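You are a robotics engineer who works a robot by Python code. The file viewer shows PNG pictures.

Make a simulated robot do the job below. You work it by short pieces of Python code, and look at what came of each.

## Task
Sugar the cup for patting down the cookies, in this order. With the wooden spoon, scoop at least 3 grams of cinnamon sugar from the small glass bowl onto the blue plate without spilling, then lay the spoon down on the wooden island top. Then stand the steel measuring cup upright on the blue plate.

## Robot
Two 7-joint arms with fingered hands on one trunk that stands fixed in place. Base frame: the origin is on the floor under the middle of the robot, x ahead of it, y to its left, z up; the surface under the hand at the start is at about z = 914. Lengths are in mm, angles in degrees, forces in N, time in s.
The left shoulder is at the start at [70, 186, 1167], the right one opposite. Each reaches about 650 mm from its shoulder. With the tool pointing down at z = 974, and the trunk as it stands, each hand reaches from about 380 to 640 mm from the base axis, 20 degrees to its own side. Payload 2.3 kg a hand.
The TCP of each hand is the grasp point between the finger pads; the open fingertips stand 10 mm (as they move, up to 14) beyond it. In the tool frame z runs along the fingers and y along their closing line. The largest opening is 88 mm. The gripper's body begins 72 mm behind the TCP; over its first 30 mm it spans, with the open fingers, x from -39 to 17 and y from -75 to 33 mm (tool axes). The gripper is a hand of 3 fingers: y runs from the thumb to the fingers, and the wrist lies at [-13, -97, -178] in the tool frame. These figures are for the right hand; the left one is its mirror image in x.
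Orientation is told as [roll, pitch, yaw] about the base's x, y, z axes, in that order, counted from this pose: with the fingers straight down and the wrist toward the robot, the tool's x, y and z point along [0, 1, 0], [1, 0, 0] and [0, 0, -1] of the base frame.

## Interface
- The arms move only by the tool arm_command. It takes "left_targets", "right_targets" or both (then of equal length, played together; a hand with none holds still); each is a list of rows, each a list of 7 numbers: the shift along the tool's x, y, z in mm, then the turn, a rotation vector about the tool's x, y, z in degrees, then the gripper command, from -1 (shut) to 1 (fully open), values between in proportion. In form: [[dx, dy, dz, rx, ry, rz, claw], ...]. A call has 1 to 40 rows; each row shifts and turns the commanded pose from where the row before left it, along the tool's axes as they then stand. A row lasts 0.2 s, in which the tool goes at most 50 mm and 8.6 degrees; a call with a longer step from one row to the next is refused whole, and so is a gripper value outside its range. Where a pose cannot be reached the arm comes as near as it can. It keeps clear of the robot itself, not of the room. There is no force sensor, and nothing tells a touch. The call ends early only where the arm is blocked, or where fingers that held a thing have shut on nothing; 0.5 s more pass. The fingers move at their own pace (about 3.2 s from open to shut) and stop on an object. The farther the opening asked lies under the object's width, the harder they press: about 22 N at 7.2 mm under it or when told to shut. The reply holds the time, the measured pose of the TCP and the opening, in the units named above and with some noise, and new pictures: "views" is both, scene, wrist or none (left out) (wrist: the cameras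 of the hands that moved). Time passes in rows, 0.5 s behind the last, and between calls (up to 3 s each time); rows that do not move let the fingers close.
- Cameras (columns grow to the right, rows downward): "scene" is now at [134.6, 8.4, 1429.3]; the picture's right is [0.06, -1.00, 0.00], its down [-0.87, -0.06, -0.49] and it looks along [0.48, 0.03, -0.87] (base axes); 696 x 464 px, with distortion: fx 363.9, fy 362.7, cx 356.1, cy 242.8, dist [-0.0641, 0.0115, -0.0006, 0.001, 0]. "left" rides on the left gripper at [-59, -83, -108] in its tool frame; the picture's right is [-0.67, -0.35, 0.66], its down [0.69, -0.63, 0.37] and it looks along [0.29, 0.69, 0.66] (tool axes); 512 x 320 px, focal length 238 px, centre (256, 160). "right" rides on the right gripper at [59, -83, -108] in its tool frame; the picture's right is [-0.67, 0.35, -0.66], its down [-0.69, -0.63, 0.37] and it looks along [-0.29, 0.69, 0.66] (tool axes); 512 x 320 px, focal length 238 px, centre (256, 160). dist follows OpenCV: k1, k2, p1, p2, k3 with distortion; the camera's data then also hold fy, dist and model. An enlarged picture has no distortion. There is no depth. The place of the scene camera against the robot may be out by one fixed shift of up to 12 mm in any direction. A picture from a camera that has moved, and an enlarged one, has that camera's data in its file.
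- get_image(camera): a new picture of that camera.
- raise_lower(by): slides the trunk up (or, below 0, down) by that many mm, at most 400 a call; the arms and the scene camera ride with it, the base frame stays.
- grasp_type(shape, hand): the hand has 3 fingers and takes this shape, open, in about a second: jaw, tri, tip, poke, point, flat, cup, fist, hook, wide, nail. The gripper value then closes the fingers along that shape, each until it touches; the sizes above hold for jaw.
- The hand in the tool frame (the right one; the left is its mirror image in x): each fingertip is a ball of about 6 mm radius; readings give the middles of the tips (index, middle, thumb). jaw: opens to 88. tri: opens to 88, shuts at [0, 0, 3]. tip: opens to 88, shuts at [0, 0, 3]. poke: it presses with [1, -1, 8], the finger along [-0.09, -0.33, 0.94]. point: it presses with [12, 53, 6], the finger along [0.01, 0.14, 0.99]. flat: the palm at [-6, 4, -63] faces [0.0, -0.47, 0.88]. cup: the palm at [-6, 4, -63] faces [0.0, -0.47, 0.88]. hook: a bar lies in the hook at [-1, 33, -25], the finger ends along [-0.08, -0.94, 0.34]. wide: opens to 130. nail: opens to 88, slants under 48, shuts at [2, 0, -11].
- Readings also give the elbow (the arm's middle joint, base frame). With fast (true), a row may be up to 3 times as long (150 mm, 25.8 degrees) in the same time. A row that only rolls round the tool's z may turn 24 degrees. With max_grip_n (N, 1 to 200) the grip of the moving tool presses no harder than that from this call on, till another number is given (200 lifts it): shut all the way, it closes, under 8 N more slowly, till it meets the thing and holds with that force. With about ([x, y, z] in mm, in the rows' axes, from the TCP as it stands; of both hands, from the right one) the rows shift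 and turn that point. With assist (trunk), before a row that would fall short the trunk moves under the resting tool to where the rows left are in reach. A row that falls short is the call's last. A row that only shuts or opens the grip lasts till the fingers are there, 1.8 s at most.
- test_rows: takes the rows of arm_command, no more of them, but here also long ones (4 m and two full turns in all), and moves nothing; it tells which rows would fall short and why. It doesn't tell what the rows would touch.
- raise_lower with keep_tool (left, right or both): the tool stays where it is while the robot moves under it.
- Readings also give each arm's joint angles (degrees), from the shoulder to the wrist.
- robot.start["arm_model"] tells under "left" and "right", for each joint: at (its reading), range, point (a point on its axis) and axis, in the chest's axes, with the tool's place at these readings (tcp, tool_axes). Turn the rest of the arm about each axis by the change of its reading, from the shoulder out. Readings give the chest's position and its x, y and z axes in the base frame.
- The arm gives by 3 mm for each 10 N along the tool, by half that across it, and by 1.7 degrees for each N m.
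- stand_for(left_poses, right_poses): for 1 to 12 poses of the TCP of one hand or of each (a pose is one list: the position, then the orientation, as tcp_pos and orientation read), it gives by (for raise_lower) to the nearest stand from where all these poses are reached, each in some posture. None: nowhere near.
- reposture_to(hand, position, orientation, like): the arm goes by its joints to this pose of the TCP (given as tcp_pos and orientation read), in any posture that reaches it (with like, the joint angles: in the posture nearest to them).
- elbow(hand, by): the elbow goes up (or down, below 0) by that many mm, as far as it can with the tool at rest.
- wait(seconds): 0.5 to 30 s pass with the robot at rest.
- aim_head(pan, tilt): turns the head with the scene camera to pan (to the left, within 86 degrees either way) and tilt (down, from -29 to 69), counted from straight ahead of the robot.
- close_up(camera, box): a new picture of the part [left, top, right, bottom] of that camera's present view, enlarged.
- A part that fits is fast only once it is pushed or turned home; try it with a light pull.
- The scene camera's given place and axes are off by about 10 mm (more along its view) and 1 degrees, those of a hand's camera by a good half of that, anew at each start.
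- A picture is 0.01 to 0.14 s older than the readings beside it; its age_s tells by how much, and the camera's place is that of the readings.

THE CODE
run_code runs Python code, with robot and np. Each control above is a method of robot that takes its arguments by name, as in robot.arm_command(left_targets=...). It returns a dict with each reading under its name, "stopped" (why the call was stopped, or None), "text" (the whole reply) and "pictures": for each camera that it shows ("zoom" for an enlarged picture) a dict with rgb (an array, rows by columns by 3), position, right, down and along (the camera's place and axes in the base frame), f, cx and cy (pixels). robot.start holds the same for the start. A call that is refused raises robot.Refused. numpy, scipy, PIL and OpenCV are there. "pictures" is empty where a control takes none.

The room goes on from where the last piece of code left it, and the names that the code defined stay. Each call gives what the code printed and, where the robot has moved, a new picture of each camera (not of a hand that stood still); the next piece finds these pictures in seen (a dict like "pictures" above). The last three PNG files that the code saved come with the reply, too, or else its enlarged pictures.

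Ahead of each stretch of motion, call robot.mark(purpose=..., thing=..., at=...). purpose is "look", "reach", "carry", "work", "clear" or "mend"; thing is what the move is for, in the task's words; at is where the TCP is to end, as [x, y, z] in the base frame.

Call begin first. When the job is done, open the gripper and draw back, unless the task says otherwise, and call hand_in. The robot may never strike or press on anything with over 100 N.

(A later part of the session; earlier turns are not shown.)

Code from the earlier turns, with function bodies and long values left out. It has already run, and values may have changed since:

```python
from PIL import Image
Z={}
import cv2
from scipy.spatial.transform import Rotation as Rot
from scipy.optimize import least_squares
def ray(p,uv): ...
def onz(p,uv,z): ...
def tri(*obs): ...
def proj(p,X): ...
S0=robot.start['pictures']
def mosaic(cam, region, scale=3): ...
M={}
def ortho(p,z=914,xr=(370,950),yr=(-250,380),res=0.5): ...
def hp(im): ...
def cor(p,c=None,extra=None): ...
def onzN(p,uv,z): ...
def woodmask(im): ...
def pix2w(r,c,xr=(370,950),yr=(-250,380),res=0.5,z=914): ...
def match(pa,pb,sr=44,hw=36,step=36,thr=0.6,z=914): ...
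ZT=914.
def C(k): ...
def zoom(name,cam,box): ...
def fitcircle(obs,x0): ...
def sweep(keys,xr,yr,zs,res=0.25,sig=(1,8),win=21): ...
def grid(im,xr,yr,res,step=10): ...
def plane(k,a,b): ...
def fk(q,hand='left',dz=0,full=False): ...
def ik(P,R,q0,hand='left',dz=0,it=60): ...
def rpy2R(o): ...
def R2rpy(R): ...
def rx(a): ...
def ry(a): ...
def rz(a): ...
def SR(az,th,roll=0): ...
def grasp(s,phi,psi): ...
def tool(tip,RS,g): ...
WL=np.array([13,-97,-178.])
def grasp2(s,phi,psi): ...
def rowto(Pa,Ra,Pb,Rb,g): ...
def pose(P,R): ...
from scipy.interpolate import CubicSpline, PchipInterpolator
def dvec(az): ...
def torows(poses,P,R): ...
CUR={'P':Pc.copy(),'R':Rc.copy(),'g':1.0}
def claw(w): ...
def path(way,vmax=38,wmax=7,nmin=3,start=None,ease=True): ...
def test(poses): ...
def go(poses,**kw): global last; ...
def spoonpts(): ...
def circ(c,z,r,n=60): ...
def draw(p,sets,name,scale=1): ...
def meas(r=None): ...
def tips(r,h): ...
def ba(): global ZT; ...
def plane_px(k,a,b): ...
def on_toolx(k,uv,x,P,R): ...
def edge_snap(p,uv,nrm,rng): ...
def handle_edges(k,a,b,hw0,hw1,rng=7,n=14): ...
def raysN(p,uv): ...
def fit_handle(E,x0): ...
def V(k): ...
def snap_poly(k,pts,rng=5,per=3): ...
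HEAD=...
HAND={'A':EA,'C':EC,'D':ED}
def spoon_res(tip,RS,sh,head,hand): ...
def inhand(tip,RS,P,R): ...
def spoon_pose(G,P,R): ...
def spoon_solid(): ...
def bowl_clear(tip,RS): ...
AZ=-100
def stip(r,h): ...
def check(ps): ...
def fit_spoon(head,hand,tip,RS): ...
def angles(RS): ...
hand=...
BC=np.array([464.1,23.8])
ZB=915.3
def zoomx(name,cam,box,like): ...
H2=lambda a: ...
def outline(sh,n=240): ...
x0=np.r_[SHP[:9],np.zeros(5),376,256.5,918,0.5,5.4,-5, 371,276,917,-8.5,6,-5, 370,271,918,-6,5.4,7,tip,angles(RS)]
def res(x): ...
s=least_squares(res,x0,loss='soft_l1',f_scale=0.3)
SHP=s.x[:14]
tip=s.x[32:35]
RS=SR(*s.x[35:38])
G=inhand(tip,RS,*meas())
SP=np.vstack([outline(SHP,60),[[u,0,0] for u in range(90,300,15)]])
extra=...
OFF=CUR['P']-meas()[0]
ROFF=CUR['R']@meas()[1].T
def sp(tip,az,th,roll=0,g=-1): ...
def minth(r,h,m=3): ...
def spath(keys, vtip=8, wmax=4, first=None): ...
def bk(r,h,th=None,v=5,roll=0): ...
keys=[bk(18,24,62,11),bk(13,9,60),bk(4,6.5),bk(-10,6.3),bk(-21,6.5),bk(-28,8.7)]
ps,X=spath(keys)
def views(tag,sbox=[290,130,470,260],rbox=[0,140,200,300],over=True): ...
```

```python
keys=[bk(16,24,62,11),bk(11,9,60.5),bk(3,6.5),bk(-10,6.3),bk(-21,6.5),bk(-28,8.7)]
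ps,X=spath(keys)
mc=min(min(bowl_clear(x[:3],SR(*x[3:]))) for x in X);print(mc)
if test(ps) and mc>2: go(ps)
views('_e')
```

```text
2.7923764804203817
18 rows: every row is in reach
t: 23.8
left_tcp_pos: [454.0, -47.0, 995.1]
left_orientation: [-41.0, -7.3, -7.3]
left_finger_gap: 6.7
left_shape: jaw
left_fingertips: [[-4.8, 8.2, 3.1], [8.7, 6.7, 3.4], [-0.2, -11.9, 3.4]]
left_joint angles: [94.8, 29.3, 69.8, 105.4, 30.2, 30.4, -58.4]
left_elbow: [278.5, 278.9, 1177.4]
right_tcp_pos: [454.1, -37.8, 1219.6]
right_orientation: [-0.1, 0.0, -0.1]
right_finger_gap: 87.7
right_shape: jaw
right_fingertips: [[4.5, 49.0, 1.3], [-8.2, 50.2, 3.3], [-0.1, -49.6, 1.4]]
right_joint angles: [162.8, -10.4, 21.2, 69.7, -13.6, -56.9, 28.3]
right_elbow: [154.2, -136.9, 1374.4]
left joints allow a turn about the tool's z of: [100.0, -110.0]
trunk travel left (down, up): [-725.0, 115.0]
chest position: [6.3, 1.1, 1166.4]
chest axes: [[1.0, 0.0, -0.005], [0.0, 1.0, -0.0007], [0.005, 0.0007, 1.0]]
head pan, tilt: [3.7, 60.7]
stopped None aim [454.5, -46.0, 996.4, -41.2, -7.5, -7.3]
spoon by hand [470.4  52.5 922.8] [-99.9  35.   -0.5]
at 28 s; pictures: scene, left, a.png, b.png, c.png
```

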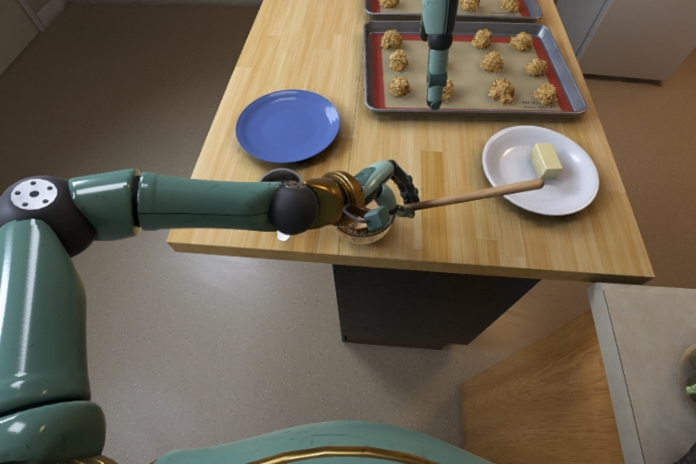

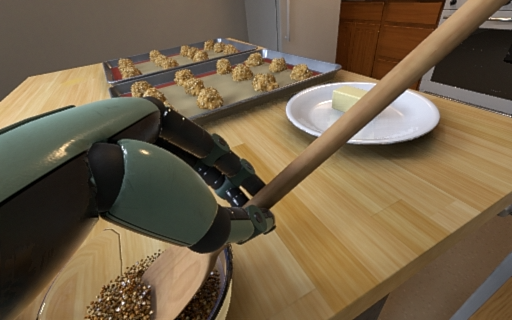

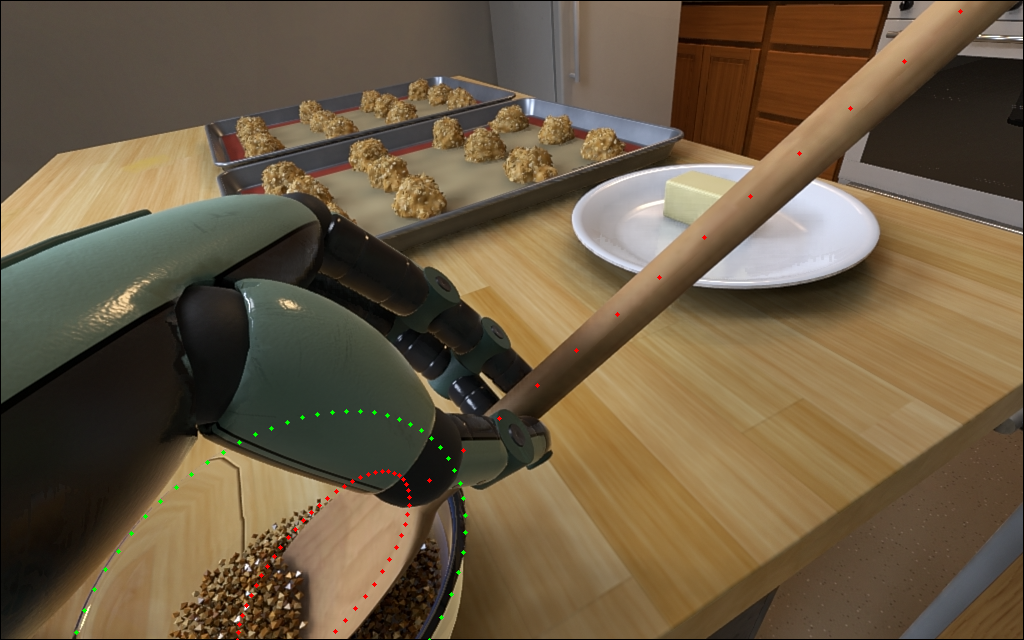

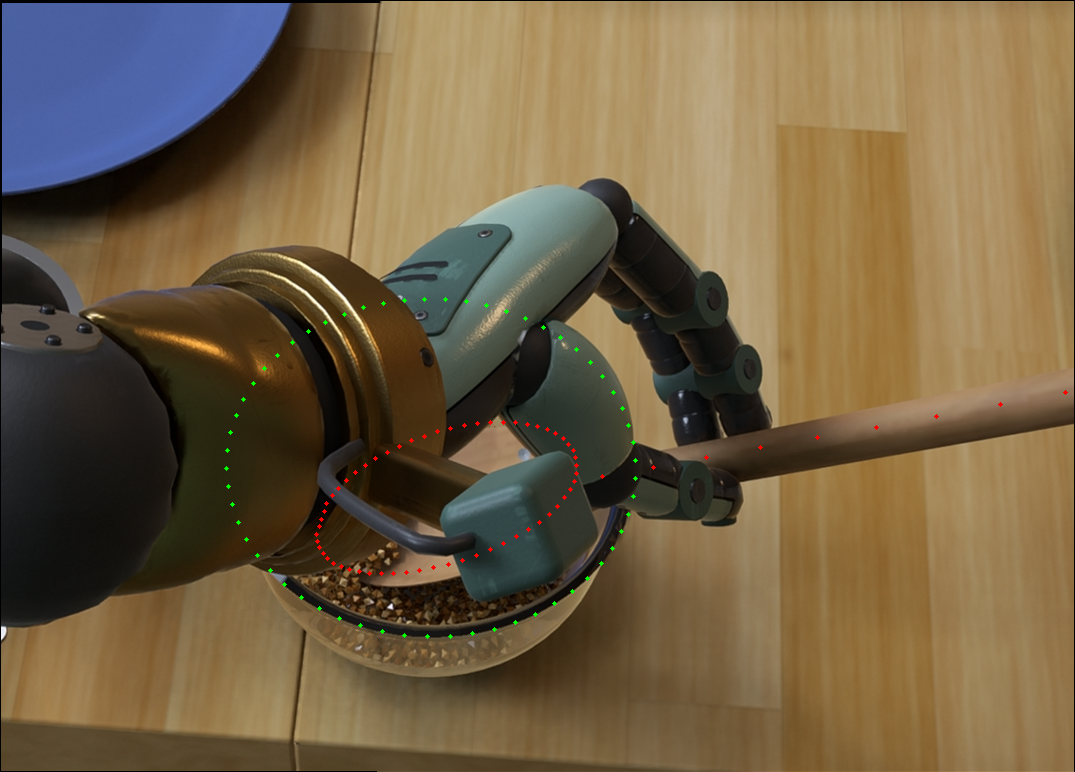

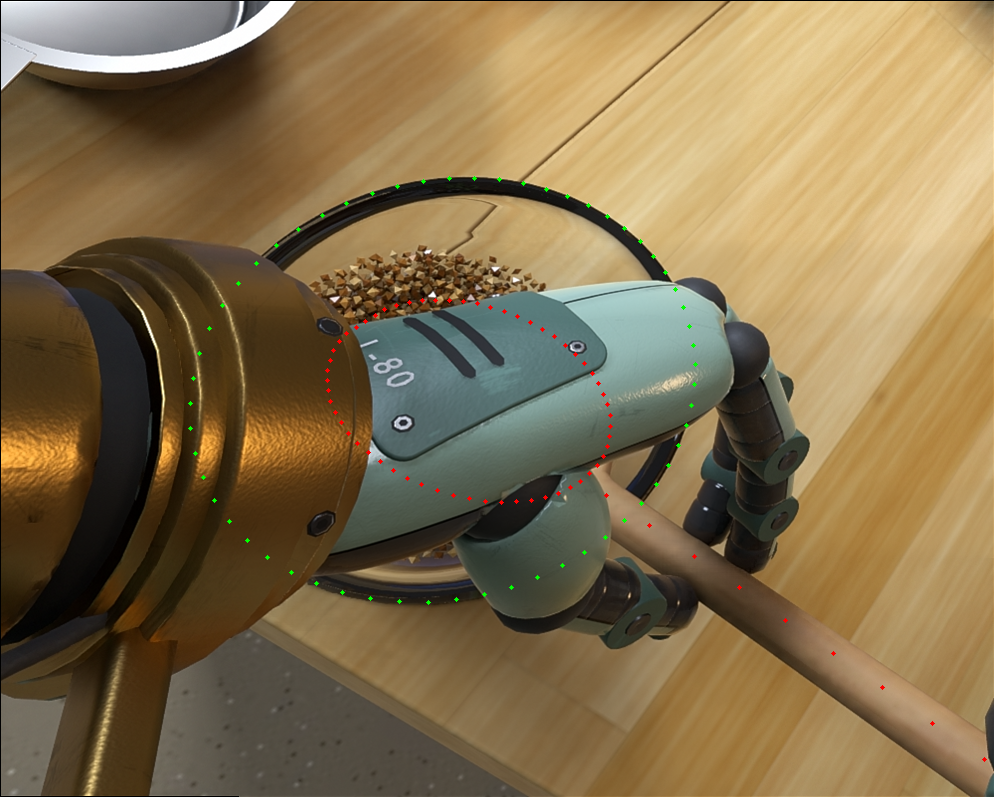

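```python
def register(k,ref='s0'):
    m=match(M[ref],V(k),sr=14,hw=24,step=20,thr=0.55)
    if len(m)<6: print(k,'few',len(m));return
    Xw=onzN(C(ref),m[:,:2],ZT)
    f=lambda e:np.r_[((onzN(cor(V(k),extra=e),m[:,2:4],ZT)-Xw)[:,:2]/[0.8,0.3]).ravel(),e/[.3,.3,.3,.08,.08,.08]]
    s=least_squares(f,np.zeros(6),loss='soft_l1');V(k)['extra']=s.x;print(k,len(m),s.x.round(2))
for c in 'lsr': register(c+'_e')
head=[('l_e',snap_poly('l_e',[(330,503),(305,525),(285,551)],3)),('l_e',snap_poly('l_e',[(354,635),(378,602),(402,567),(416,538)],3)),('s_e',snap_poly('s_e',[(368,583),(405,586),(450,579)],3))]
hand=[('l_e',handle_edges('l_e',(560,371),(935,38),22,29,6)),('s_e',handle_edges('s_e',(790,447),(1060,399),23,27,6)),('r_e',handle_edges('r_e',(620,500),(675,540),22,23,6,5)),('r_e',handle_edges('r_e',(770,607),(960,743),25,28,6))]
Gprev=G
tip,RS=fit_spoon(head,hand,*spoon_pose(G,*meas()));print(tip,angles(RS),bowl_clear(tip,RS))
G=inhand(tip,RS,*meas());print('wrist in spoon frame',G[0]+G[1]@WL)
d=dvec(AZ);print('r',(tip[:2]-BC)@d[:2],'lat',np.cross(d,np.r_[tip[:2]-BC,0])[2],'h',tip[2]-ZB)
zoom('lz2','left',[60,220,220,320]);Z['lz2']['extra']=Z['l_e'].get('extra',np.zeros(6))
draw(C('lz2'),[(tip+SP@RS.T,(255,0,0))],'a.png',2)
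```

```text
l_e 242 [-0.16  0.13  0.01  0.02 -0.03 -0.14]
s_e 248 [-0.15  0.14 -0.26  0.01 -0.    0.01]
r_e 135 [-0.04 -0.   -0.13  0.01  0.    0.02]
change [  6.83  -3.98 -11.83   9.13  -2.88  -1.88] res 0.27 0.68
[477.19735615  48.48077238 910.96775259] [-102.5   37.7   10.2] (np.float64(-8.22702339543578), np.float64(-2.2158056988693615))
handle at tool x=0 [0.   0.98 6.74] s 129.5 dir [-0.999  0.007  0.052] tip [129.4   0.1  -0. ] normal [-0.052 -0.022 -0.998]
wrist in spoon frame [106.2150701  -93.81035765 185.88548768]
r -26.58014802138761 lat 8.6126067367103 h -4.332247410034938
at 32 s; pictures: a.png
```

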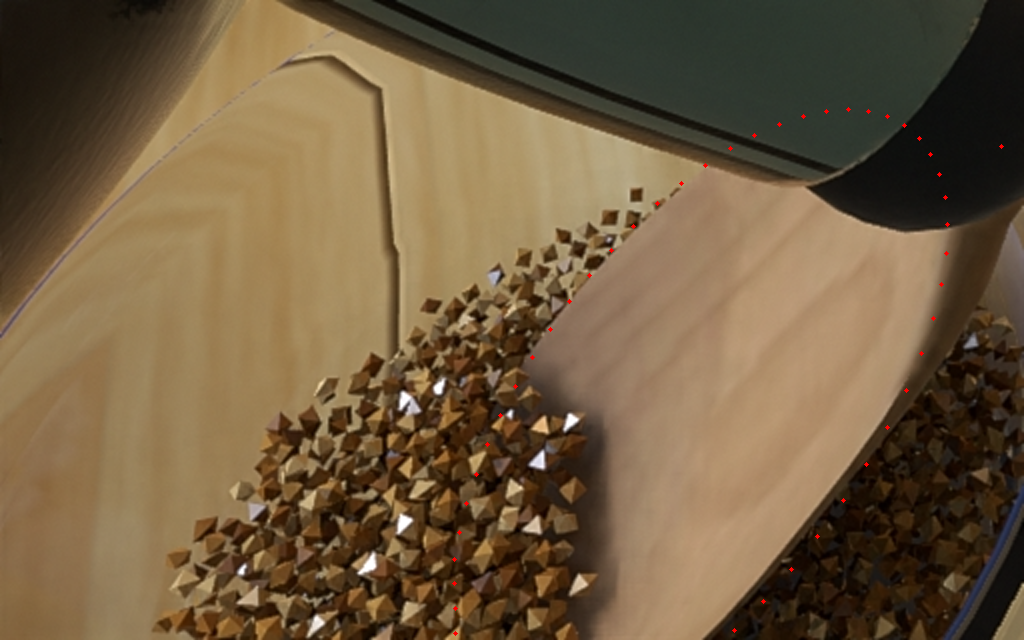

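```python
G=Gprev
Z['s_e2']=mosaic('scene',[400,140,570,250],5);register('s_e2')
Z['r_e2']=mosaic('right',[100,200,300,320],4);Z['r_e2']['extra']=Z['r_e']['extra']
def auto_handle(k,tip,RS,us,rng=8):
    p=C(k);q=proj(p,tip+np.outer(us,RS[:,0]));hw=[(SHP[7]+SHP[8]*(u-126)/100)*p['f']/((tip+u*RS[:,0]-p['position'])@p['along']) for u in us]
    return (k,handle_edges(k,q[0],q[1],hw[0],hw[1],rng))
def fit_spoon(head,hand,tip,RS,sg=(1.0,0.5,0.7)):
    g=np.array([124,0,0]);c=tip+RS@g
    def mk(x):
        R=RS@Rot.from_rotvec(x[3:],degrees=True).as_matrix();return c+RS@x[:3]-R@g,R
    f=lambda x:np.r_[(lambda r:np.sign(r)*np.sqrt(np.log1p((r/0.4)**2)))(spoon_res(*mk(x),SHP,head,hand))*0.5,x[:3]/sg,x[3:]/8]
    s=least_squares(f,np.zeros(6));print('change',s.x.round(2))
    for h in head: print(h[0],spoon_res(*mk(s.x),SHP,[h],[]).round(1))
    for h in hand: print(h[0],spoon_res(*mk(s.x),SHP,[],[h]).round(1))
    return mk(s.x)
tip,RS=spoon_pose(G,*meas())
tip,RS=fit_spoon(head,hand+[auto_handle('s_e2',tip,RS,[200,285],18)],tip,RS);print(tip,angles(RS),bowl_clear(tip,RS))
print('r',(tip[:2]-BC)@d[:2],'lat',np.cross(d,np.r_[tip[:2]-BC,0])[2],'h',tip[2]-ZB)
for k,n in [('lz2','a.png'),('s_e2','b.png'),('r_e2','c.png')]: draw(C(k),[(tip+SP@RS.T,(255,0,0)),(tip+296*RS[:,0],(0,255,0))],n,1.3)
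```

```text
s_e2 193 [-0.02  0.07 -0.07  0.01 -0.01  0.01]
change [ 0.47 -0.52 -1.75  5.77 -1.73 -0.93]
l_e [-0.  -0.5 -0.  -0.4 -0.  -0. ]
l_e [-0.1 -0.2 -0.2 -0.   0.1  0.2  0.3  0.5  0.5  0.4  0.5]
s_e [ 0.7  0.4  0.3  0.2 -0.1 -0.1 -0.2 -0.1]
l_e [ 0.3  0.2  0.2  0.2 -0.1  0.1  0.1  0.1 -0.   0.7 -0.1 -0.1 -0.2 -0.  -0.   0.1  0.2  0.2  0.   0.1  0.1  0.1  0.2  0.2  0.1  0.1 -0. ]
s_e [ 0.2  0.3  0.2  0.2  0.2  0.2  0.1  0.1  0.2  0.2  0.1  0.1  0.1  0.1 -0.1 -0.1  0.  -0.   0.1  0.   0.1  0.1  0.   0.   0.2  0.2  0.1  0.1]
r_e [-3.1 -3.1 -2.6 -2.9 -2.6  0.9 -0.1]
r_e [-1.7 -1.9 -2.  -2.  -1.9 -2.8 -2.7 -2.7 -2.7 -2.8 -0.9 -0.9 -1.1  0.   0.1]
s_e2 [ 0.1  1.9  0.1  2.1  0.1  2.3  2.5 -3.3  0.1  0.   0.   0.1 -0.   0.  -1.5 -1.6 -1.7 -2.  -0.1  0.1  0.9 -2.6 -0.1 -0.1 -0.2 -0.2 -0.3 -0.3]
[471.34917124  48.69277595 918.6706697 ] [-101.1   36.7    6. ] (np.float64(-0.3695917041300437), np.float64(0.6059601734827347))
r -25.773404121061578 lat 2.816454861822433 h 3.370669704166062
at 37 s; pictures: a.png, b.png, c.png
```

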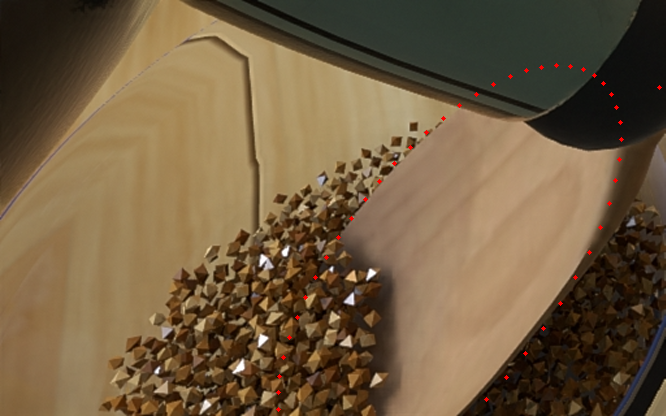

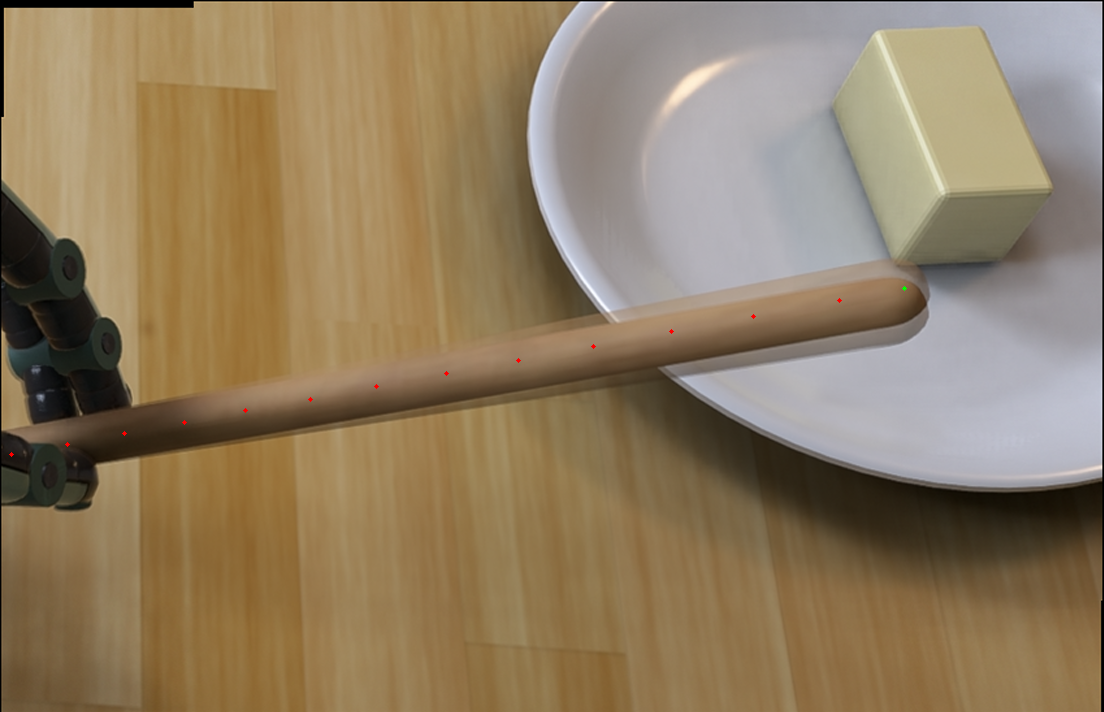

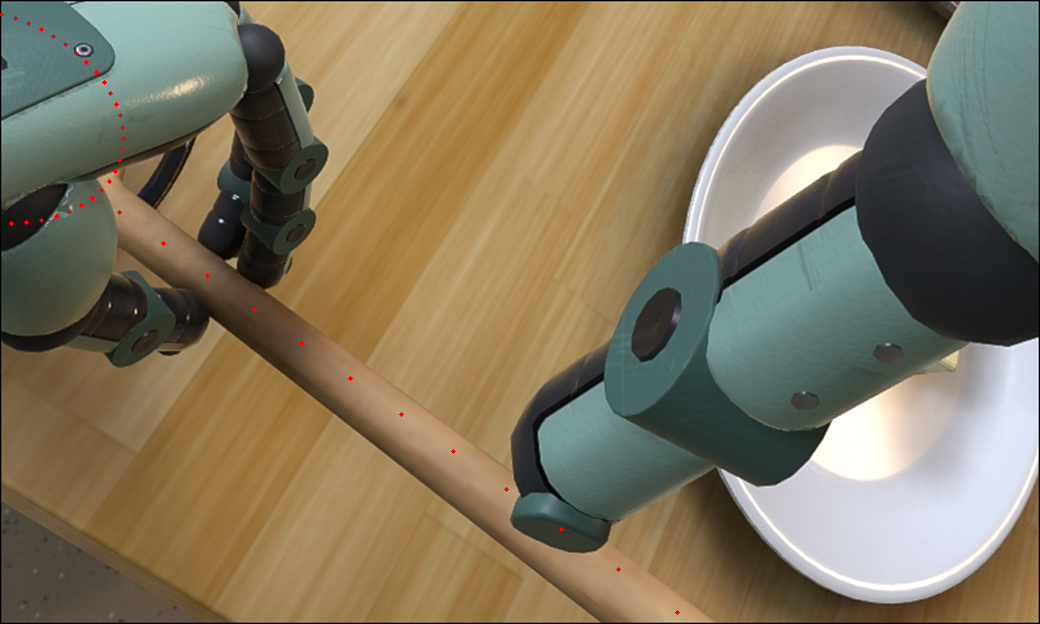

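```python
ims=[]
for i in range(8):
    r=robot.close_up(camera='scene',box=[490,165,560,205]);ims.append(r['pictures']['zoom']['rgb']);print(r.get('t'),r['text'][:60].replace('\n',' '))
Image.fromarray(np.vstack([np.hstack([cv2.resize(a,None,fx=0.5,fy=0.5) for a in ims[j:j+4]]) for j in (0,4)])).save('a.png')
```

```text
None 9.51 times; it has an f, cx and cy of its own
None 9.51 times; it has an f, cx and cy of its own
None 9.51 times; it has an f, cx and cy of its own
None 9.51 times; it has an f, cx and cy of its own
None 9.51 times; it has an f, cx and cy of its own
None 9.51 times; it has an f, cx and cy of its own
None 9.51 times; it has an f, cx and cy of its own
None 9.51 times; it has an f, cx and cy of its own
at 42 s; pictures: a.png
```

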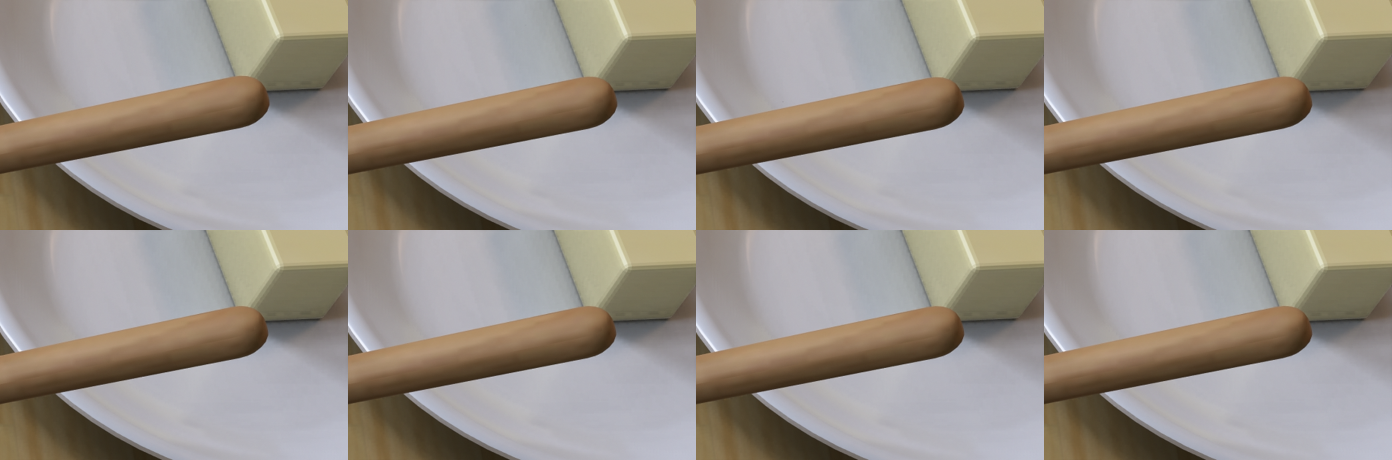

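```python
zoom('q_s','scene',[330,140,562,295]);zoom('q_r','right',[100,195,300,320]);zoom('q_l','left',[100,220,260,320]);zoom('q_l2','left',[200,0,512,200]);zoom('q_s2','scene',[330,140,562,295])
for k,l in [('q_s','s_e'),('q_s2','s_e'),('q_r','r_e'),('q_l','l_e'),('q_l2','l_e')]: Z[k]['extra']=Z[l]['extra'];print(Z[k]['position'],Z[l]['position'],Z[k]['along'],Z[l]['along'])
print(np.abs(Z['q_s']['rgb'].astype(int)-Z['q_s2']['rgb']).max())
tip0,RS0_=spoon_pose(G,*meas())
for k,n in [('q_l','a.png'),('q_s','b.png'),('q_r','c.png')]: draw(C(k),[(tip+SP@RS.T,(255,0,0)),(tip0+SP@RS0_.T,(0,0,255))],n,2)
```

```text
[ 136.1    6.3 1428.9] [ 136.1    6.2 1428.9] [ 0.4833  0.0307 -0.8749] [ 0.4833  0.0307 -0.8749]
[ 136.1    6.3 1428.9] [ 136.1    6.2 1428.9] [ 0.4833  0.0307 -0.8749] [ 0.4833  0.0307 -0.8749]
[ 372.7   22.  1328.7] [ 372.7   21.9 1328.8] [ 0.6937 -0.2862 -0.661 ] [ 0.6937 -0.2862 -0.661 ]
[ 359.1   -8.4 1104.4] [ 359.2   -8.4 1104.3] [ 0.7429 -0.3167 -0.5898] [ 0.7427 -0.3163 -0.5901]
[ 359.1   -8.4 1104.4] [ 359.2   -8.4 1104.3] [ 0.7429 -0.3167 -0.5898] [ 0.7427 -0.3163 -0.5901]
5
at 44 s; pictures: a.png, b.png, c.png
```

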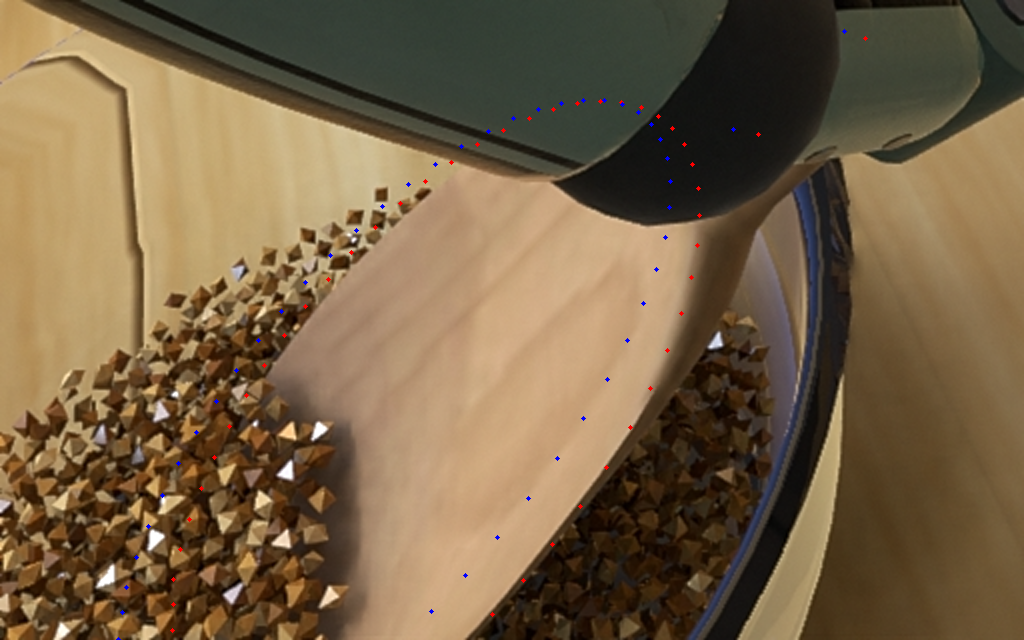

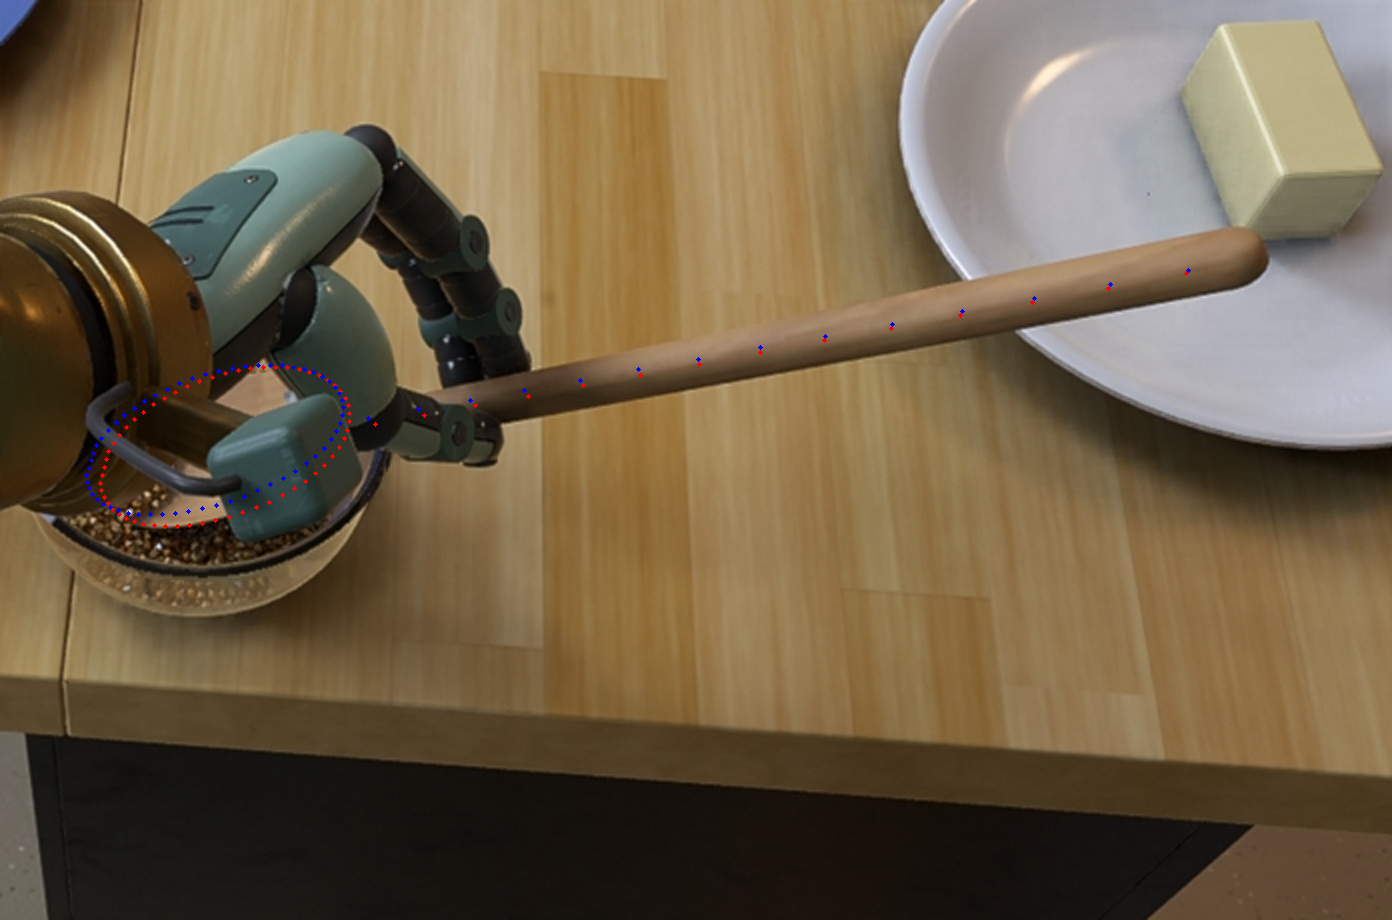

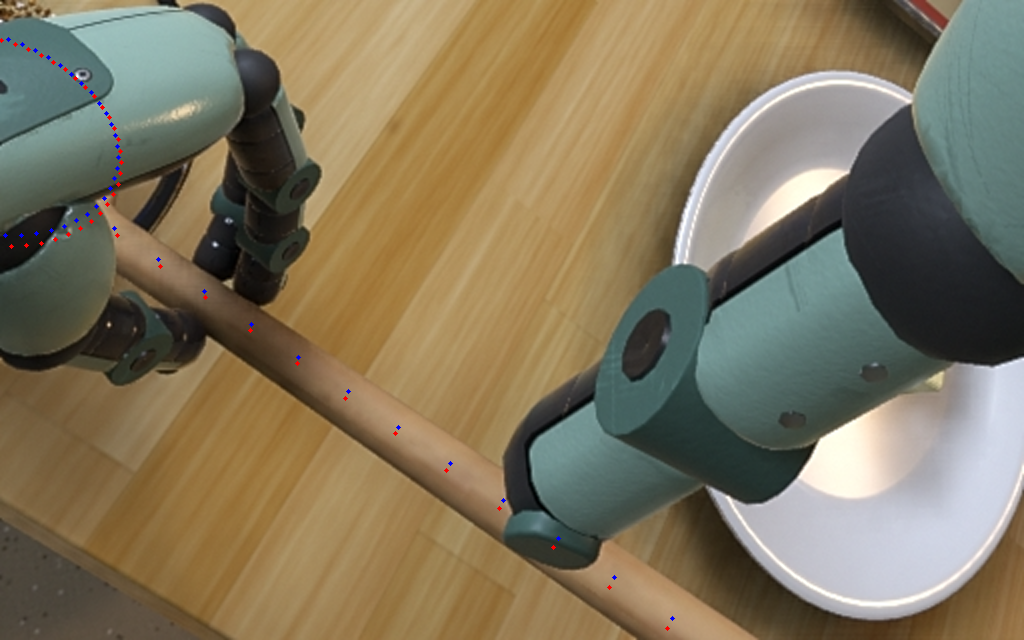

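```python
head=[('q_l',snap_poly('q_l',H2([(440,183),(385,238),(325,300),(280,358)]),3)),('q_l',snap_poly('q_l',H2([(478,628),(550,540),(620,440),(670,330)]),3)),('q_s',snap_poly('q_s',H2([(142,526),(175,526),(220,518)]),2))]
hand=[auto_handle('q_s',tip,RS,[140,285],5),auto_handle('q_r',tip,RS,[145,200],6),auto_handle('q_r',tip,RS,[97,108],4),auto_handle('q_l2',tip,RS,[145,250],12)]
tip1,RS1=fit_spoon(head,hand,tip0,RS0_);print(tip1,angles(RS1),bowl_clear(tip1,RS1))
print('r',(tip1[:2]-BC)@d[:2],'lat',np.cross(d,np.r_[tip1[:2]-BC,0])[2],'h',tip1[2]-ZB)
G=inhand(tip1,RS1,*meas())
OFF=CUR['P']-meas()[0];ROFF=CUR['R']@meas()[1].T
keys=[bk(-32.5,12.5,v=4),bk(-36.5,19,v=4),bk(-40,29,v=4),bk(-43,40,v=4),bk(-44.5,52,v=4),bk(-43,68,-4,v=4)]
ps,X=spath(keys,wmax=3)
for x in X: print(x.round(1),np.round(bowl_clear(x[:3],SR(*x[3:])),1))
test(ps)
```

```text
change [ 0.25 -1.2  -1.13  2.75 -1.54 -0.17]
q_l [-0.1 -0.   0.  -0.2 -0.1 -0.1 -0.2  0.1  0.1 -0.   0.1  0.1]
q_l [ 0.1 -0.  -0.  -0.   0.1  0.2  0.4  0.6  0.8]
q_s [-0.   0.1  0.1  0.1 -0.1 -0.1 -0.3 -0.3 -0. ]
q_s [ 0.  -0.1  0.  -0.1  0.  -0.1  0.  -0.1  0.   0.1  0.  -0.1 -0.2 -0.1  0.2  0.3  0.2  0.3  0.2  0.1 -0.  -0.2  0.2 -0.1 -0.   0.1 -0.2 -0.1]
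q_r [-0.1 -0.   0.  -0.1 -0.1 -0.   0.  -0.1 -0.1 -0.   0.  -0.1 -0.1 -0.  -0.4 -0.4 -0.1 -0.3 -0.2 -0.1  0.1  0.  -0.6 -0.7 -0.3 -0.4 -0.3  0.3]
q_r [-1.  -1.  -0.6 -0.6 -0.8 -1.1 -1.3 -0.2 -0.2 -0.  -0.  -0.3 -0.3 -0.3 -0.3 -0.5]
q_l2 [ 0.   0.1 -0.   0.1  0.2  0.1  0.1  0.1 -0.   0.   2.2  1.9  0.1  0.2 -0.   0.1 -4.2  0.1  0.  -0.1  0.  -0.  -0.  -0.1  0.  -0.   0. ]
[469.11673144  49.83797514 919.3215419 ] [-100.1   36.5    2.4] (np.float64(-0.05923789772250442), np.float64(1.2917641104954725))
r -26.513546064081464 lat 0.4190690798658787 h 4.0215418977654735
handle at tool x=0 [ 0.   -2.43  2.28] s 123.9 dir [-0.996  0.037  0.077] tip [123.5  -7.   -7.3] normal [-0.074  0.09  -0.993]
[ 469.2   50.4  920.1 -100.1   36.     2.1] [0.4 1.4]
[ 469.3   51.7  921.8 -100.1   34.9    1.3] [1.4 1.9]
[ 469.5   53.7  924.7 -100.    33.     0.4] [3.  2.5]
[ 469.8   55.9  928.  -100.    30.9    0. ] [3.6 3.1]
[ 470.1   58.1  931.2 -100.    28.6    0. ] [3.7 3.3]
[ 470.5   59.9  934.7 -100.    26.3    0. ] [3.6 3.4]
[ 470.7   61.3  938.3 -100.    23.9    0. ] [3.6 3.4]
[ 470.9   62.5  942.  -100.    21.5    0. ] [3.9 3.5]
[ 471.1   63.6  945.8 -100.    19.     0. ] [3.9 3.5]
[ 471.3   64.8  949.5 -100.    16.6    0. ] [3.9 3.6]
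[ 471.5   65.8  953.3 -100.    14.2    0. ] [4.1 3.6]
[ 471.6   66.5  957.2 -100.    11.8    0. ] [4.3 3.5]
[ 471.7   67.1  961.1 -100.     9.4    0. ] [4.5 3.5]
[ 471.8   67.5  965.  -100.     6.9    0. ] [5.  3.4]
[ 471.8   67.6  968.9 -100.     4.5    0. ] [6.1 3.4]
[ 471.8   67.5  972.8 -100.     2.2    0. ] [9.  3.4]
[ 471.8   67.2  976.7 -100.    -0.1    0. ] [12.5  3.5]
[ 471.7   66.7  980.2 -100.    -2.2    0. ] [15.6  3.5]
[ 471.6   66.3  982.4 -100.    -3.5    0. ] [17.5  3.6]
[ 471.6   66.1  983.3 -100.    -4.     0. ] [18.4  3.6]
20 rows: every row is in reach
at 44 s; pictures: scene
```

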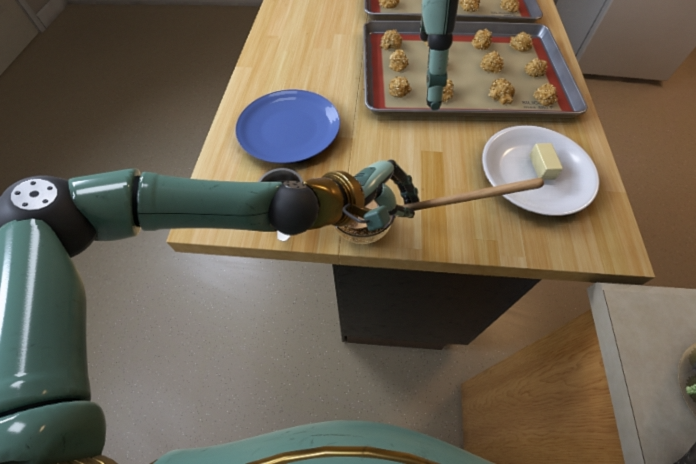

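```python
robot.mark(purpose='work',thing='cinnamon sugar in the small glass bowl',at=[float(v) for v in ps[-1][0].round()])
go(ps)
```

```text
t: 48.7
left_tcp_pos: [451.9, -53.8, 977.2]
left_orientation: [-0.5, -5.4, -12.5]
left_finger_gap: 7.2
left_shape: jaw
left_fingertips: [[-3.3, 7.8, 3.1], [8.7, 6.7, 3.4], [0.4, -11.9, 1.1]]
left_joint angles: [115.5, -2.5, 55.1, 92.6, 65.7, 50.0, -80.8]
left_elbow: [280.0, 157.4, 1252.8]
right_tcp_pos: [453.4, -39.6, 1220.1]
right_orientation: [0.0, 0.0, -0.1]
right_finger_gap: 87.7
right_shape: jaw
right_fingertips: [[4.5, 49.0, 1.3], [-8.2, 50.2, 3.3], [-0.1, -49.6, 1.4]]
right_joint angles: [162.8, -10.4, 21.2, 69.7, -13.6, -56.8, 28.3]
right_elbow: [154.2, -136.9, 1374.4]
left joints allow a turn about the tool's z of: [30.0, -60.0]
trunk travel left (down, up): [-725.0, 115.0]
chest position: [6.7, 0.1, 1167.1]
chest axes: [[1.0, 0.0, -0.0051], [0.0, 1.0, 0.0002], [0.0051, -0.0002, 1.0]]
head pan, tilt: [3.7, 60.7]
stopped None aim [452.8, -55.1, 978.4, -0.4, -5.3, -12.4]
at 49 s; pictures: scene, left
```

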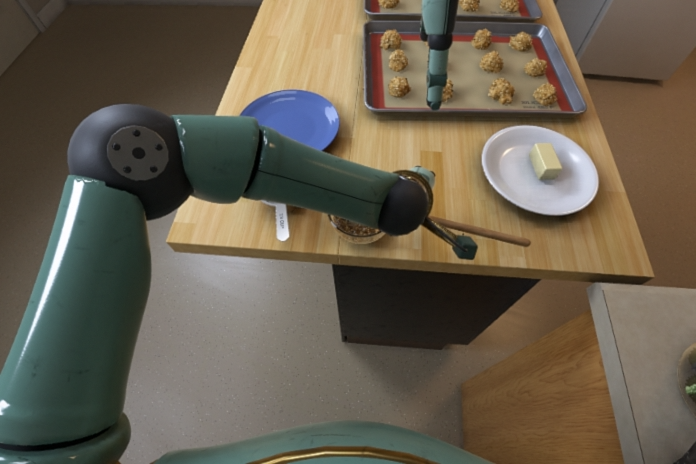

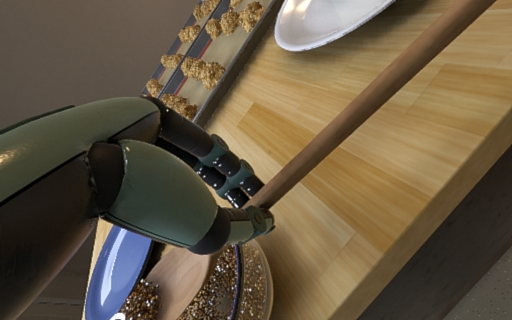

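```python
def around(name,cam,X,w):
    p=dict(seen.get(cam) or S0[cam]);p['cam']=cam;u,v=proj(cor(p),X)[0]
    W,H=(696,464) if cam=='scene' else (512,320);h=w*H/W
    l=np.clip(u-w/2,0,W-w);t=np.clip(v-h/2,0,H-h);return zoom(name,cam,[l,t,l+w,t+h])
tip0,RS0_=spoon_pose(G,*meas());hc=tip0+42*RS0_[:,0];print(tip0,angles(RS0_))
around('q_s','scene',hc,116);around('q_r','right',hc,140);zoom('q_l','left',[100,235,236,320])
for k,n in [('q_l','a.png'),('q_s','b.png'),('q_r','c.png')]: draw(C(k),[(tip0+SP@RS0_.T,(0,0,255))],n,2)
```

```text
[471.30154913  68.43530966 982.73106448] [-100.    -3.7    0.4]
at 49 s; pictures: a.png, b.png, c.png
```

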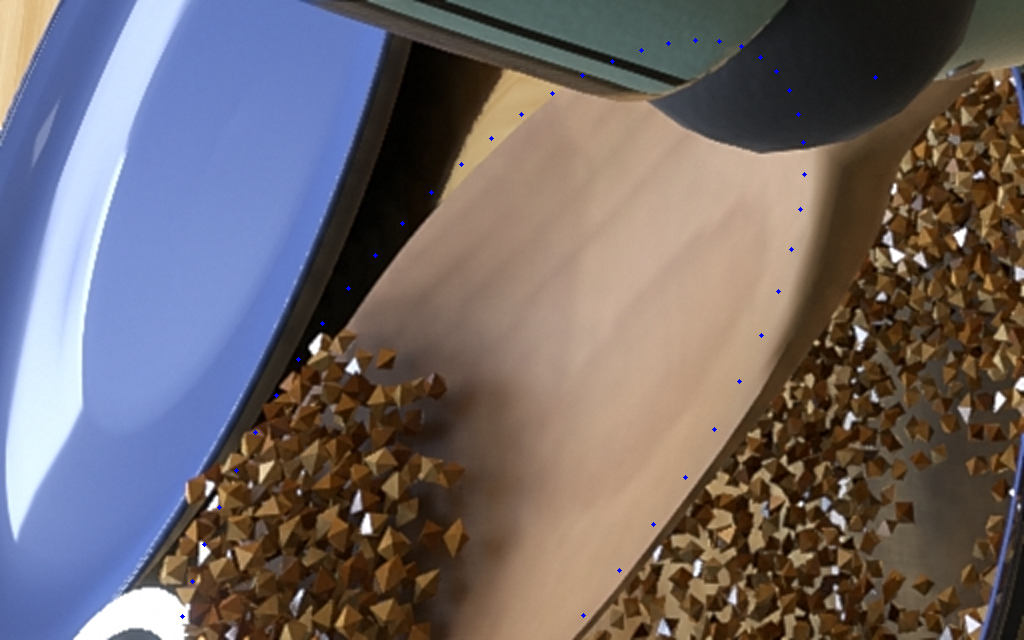

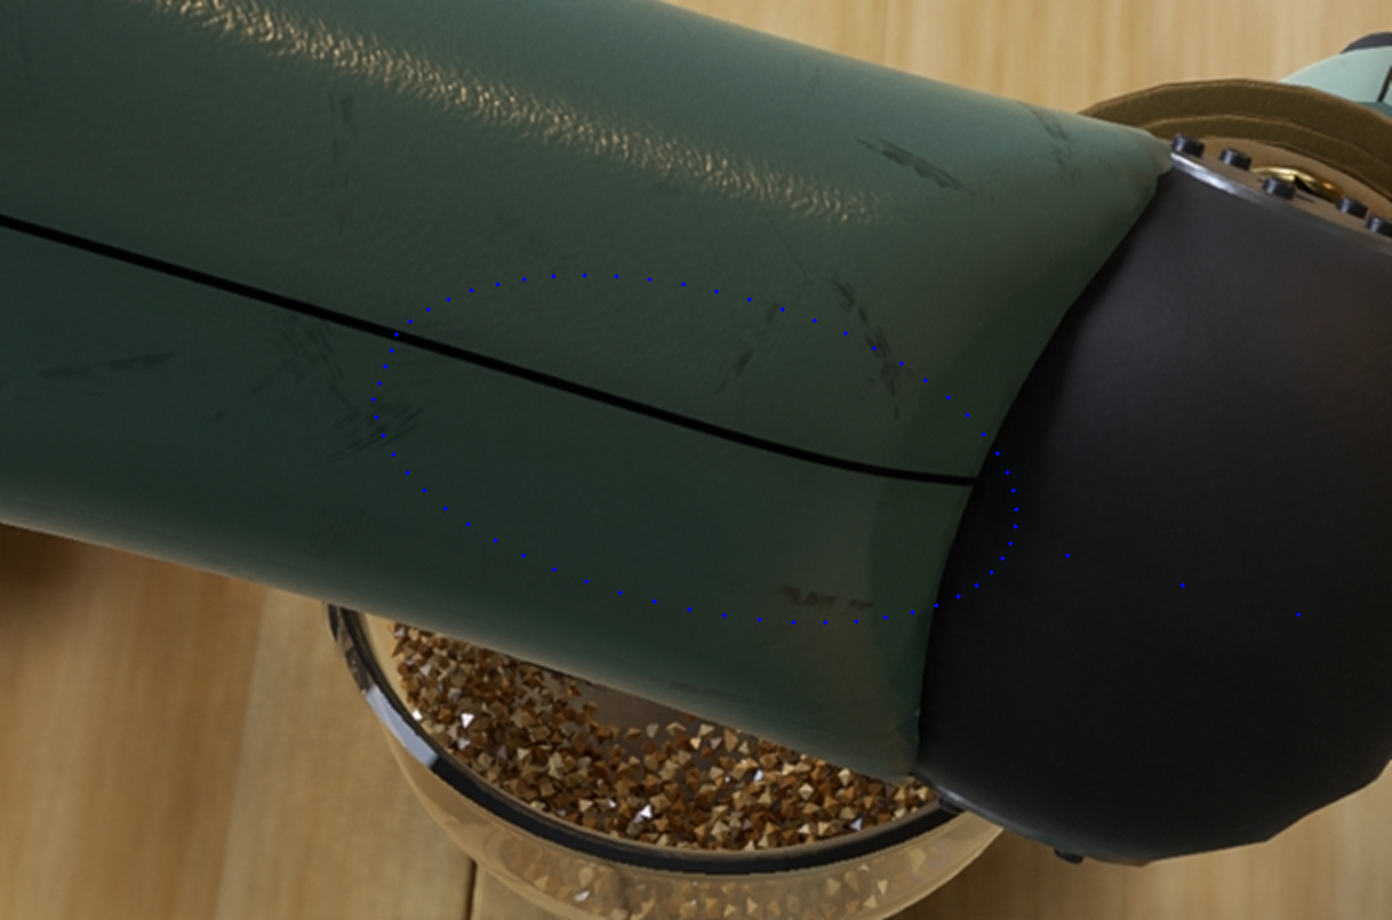

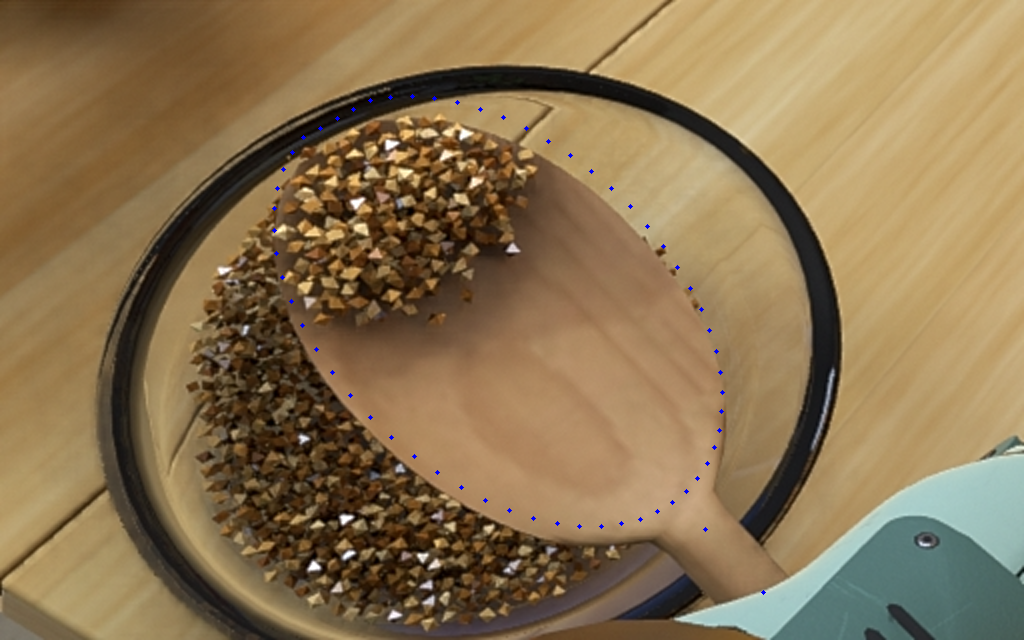

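```python
zoom('q_s','scene',[330,140,562,295]);zoom('q_l2','left',[200,0,512,200]);Z['q_r2']=mosaic('right',[0,60,300,320],2)
for k in ['q_s','q_l2','q_r2']: register(k)
Z['q_r']['extra']=Z['q_r2']['extra'];Z['q_l']['extra']=Z['q_l2'].get('extra',np.zeros(6))
head=[('q_l',snap_poly('q_l',H2([(555,100),(480,165),(410,240),(355,315)]),3)),('q_l',snap_poly('q_l',H2([(580,628),(660,535),(735,430),(790,320)]),3)),
('q_r',snap_poly('q_r',H2([(560,167),(620,218),(680,285),(718,360),(724,430)]),3)),('q_r',snap_poly('q_r',H2([(300,340),(345,410),(420,475),(510,525),(590,543)]),3)),('q_r',snap_poly('q_r',H2([(276,215),(287,170),(325,135),(375,119)]),3))]
hand=[auto_handle('q_s',tip0,RS0_,[155,185],6),auto_handle('q_s',tip0,RS0_,[220,285],8),auto_handle('q_r',tip0,RS0_,[92,103],8),auto_handle('q_l2',tip0,RS0_,[145,250],16)]
tip1,RS1=fit_spoon(head,hand,tip0,RS0_);print(tip1,angles(RS1),bowl_clear(tip1,RS1))
G=inhand(tip1,RS1,*meas());print('wrist in spoon frame',G[0]+G[1]@WL)
print(tri((C('q_l'),(453/2,537/2)),(C('q_r'),(467/2,296/2))),tri((C('q_l'),(437/2,384/2)),(C('q_r'),(512/2,247/2))))
h,s=sweep(['q_l','q_r'],(450,495),(28,72),np.arange(970,995,0.5),win=10)
print(h[10::16,10::16]);print(s[10::16,10::16].round(2))
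draw(C('q_r2'),[],'a.png',1.5);draw(C('q_s'),[(tip1+SP@RS1.T,(0,0,255))],'b.png',1.5)
```

```text
q_s 216 [-0.02 -0.07  0.02 -0.02  0.   -0.  ]
q_l2 236 [-0.69  1.49 -0.12 -0.07  0.02 -0.08]
q_r2 523 [-0.81 -1.1   0.23  0.01  0.1   0.03]
change [ 0.87  0.21 -0.41 -0.32 -1.17  0.36]
q_l [ 0.1 -0.1 -0.1 -0.2 -0.1 -0.2 -0.   0.  -0.  -0.  -0.   0. ]
q_l [-0.1 -0.1 -0.1 -0.1 -0.   0.1  0.3  0.4  0.6  0.3]
q_r [-0.1 -0.  -0.2 -0.2 -0.2  0.3  0.5  0.2  0.4  0.4  0.4  0.6  0.4 -0.   0. ]
q_r [-0.1 -0.  -0.  -0.   0.1 -0.2 -0.2 -0.1 -0.3  0.2  0.3  0.4  0.7  0.9  1.4]
q_r [ 0.2 -0.2  0.7  0.5  0.3  0.3  0.2 -0.  -0.3 -0.1]
q_s [-1.9 -0.8  0.2  1.3 -1.5 -0.4  0.4  0.9  2.  -0.2 -0.2 -0.2 -0.1 -0.1  0.3  0.2  0.2 -0.1 -0.1  0.1  0.   0.  -0.  -0.1  0.1  0.1  0.1  0. ]
q_s [-0.   0.1 -0.1 -0.3  0.1 -0.1 -0.   0.1 -0.1 -0.  -0.2 -0.3 -0.  -0.2  0.2  0.1  0.3 -0.1  0.1  0.  -0.1  0.1 -5.5 -5.6 -0.2 -0.   0.2 -0.2]
q_r [-0.1  0.   0.   0.  -0.1  0.1  0.2 -2.8 -0.1 -0.1 -0.8 -1.9  0.  -0.1  0.   0.   0.  -0.  -0.2 -0.3  0.3  0.1 -0.  -0.1 -0.1 -0.1]
q_l2 [ 0.2 -0.  -0.   0.2  0.   0.2  0.2  0.2  0.2  0.   0.2  0.2  0.   0.2  0.1  0.1 -0.1 -0.1  0.  -0.1 -0.  -0.  -0.  -0.  -0.  -0.1 -0.2 -0.2]
[470.64327437  67.83938095 979.73129175] [-99.7  -2.5   0.1] (np.float64(14.643356013193365), np.float64(2.3910102174112353))
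handle at tool x=0 [ 0.   -2.26  2.73] s 123.1 dir [-0.997  0.045  0.057] tip [122.8  -7.8  -4.3] normal [-0.053  0.094 -0.994]
wrist in spoon frame [  95.52435145 -110.14802967  170.04136435]
(array([461.9,  37. , 979.3]), [2.6, 2.6]) (array([473.8,  36.6, 979.9]), [0.3, 0.3])
[[986.  985.  984.  971.5 980.5 992.5 970.5 970.  975.5 974.  973.5]
 [974.  970.5 985.  990.  970.  994.  990.5 991.  991.5 980.  994. ]
 [974.5 974.5 982.5 982.5 991.  979.  987.  987.  991.5 985.  971. ]
 [983.5 975.  975.  980.  991.  991.  982.  982.5 980.  988.  978.5]
 [970.5 978.5 980.5 975.5 991.5 979.  970.  972.  972.5 981.  977.5]
 [976.5 982.5 980.5 987.5 991.5 979.  985.5 975.5 972.5 977.5 970.5]
 [994.5 984.  971.  971.5 972.  985.  985.  984.  980.  977.  976.5]
 [994.5 971.  974.  973.5 973.5 979.  986.  983.  980.  980.  976.5]
 [971.5 975.  977.5 977.5 978.5 978.5 986.  983.  983.  976.5 976.5]
 [970.  983.  988.5 978.  982.5 986.  986.  987.5 981.  977.  977. ]
 [970.5 990.5 994.  979.  987.5 989.  994.  994.  994.  978.  977.5]]
[[ 0.24  0.3   0.38  0.35  0.34  0.21  0.28  0.5   0.54  0.46  0.47]
 [ 0.35  0.22  0.32  0.16  0.19  0.21  0.31  0.4   0.42  0.4   0.48]
 [ 0.39  0.33  0.25  0.21  0.23  0.22  0.33  0.41  0.28  0.37  0.49]
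 [ 0.2   0.27  0.24  0.25  0.39  0.39  0.2   0.29  0.27  0.36  0.75]
 [ 0.24  0.21  0.24  0.24  0.34  0.33  0.3   0.32  0.48  0.46  0.68]
 [ 0.2   0.15  0.25  0.25  0.25  0.26  0.21  0.19  0.5   0.39  0.74]
 [ 0.07  0.02  0.27  0.39  0.23  0.33  0.33  0.33  0.38  0.38  0.89]
 [ 0.02  0.01  0.35  0.42  0.28  0.2   0.31  0.36  0.45  0.34  0.88]
 [-0.01  0.03  0.17  0.16  0.17  0.27  0.35  0.3   0.23  0.26  0.84]
 [-0.    0.01  0.04  0.01  0.07  0.27  0.35  0.22  0.18  0.27  0.79]
 [-0.    0.    0.01 -0.    0.02  0.16  0.26  0.25  0.19  0.32  0.85]]
at 49 s; pictures: a.png, b.png
```

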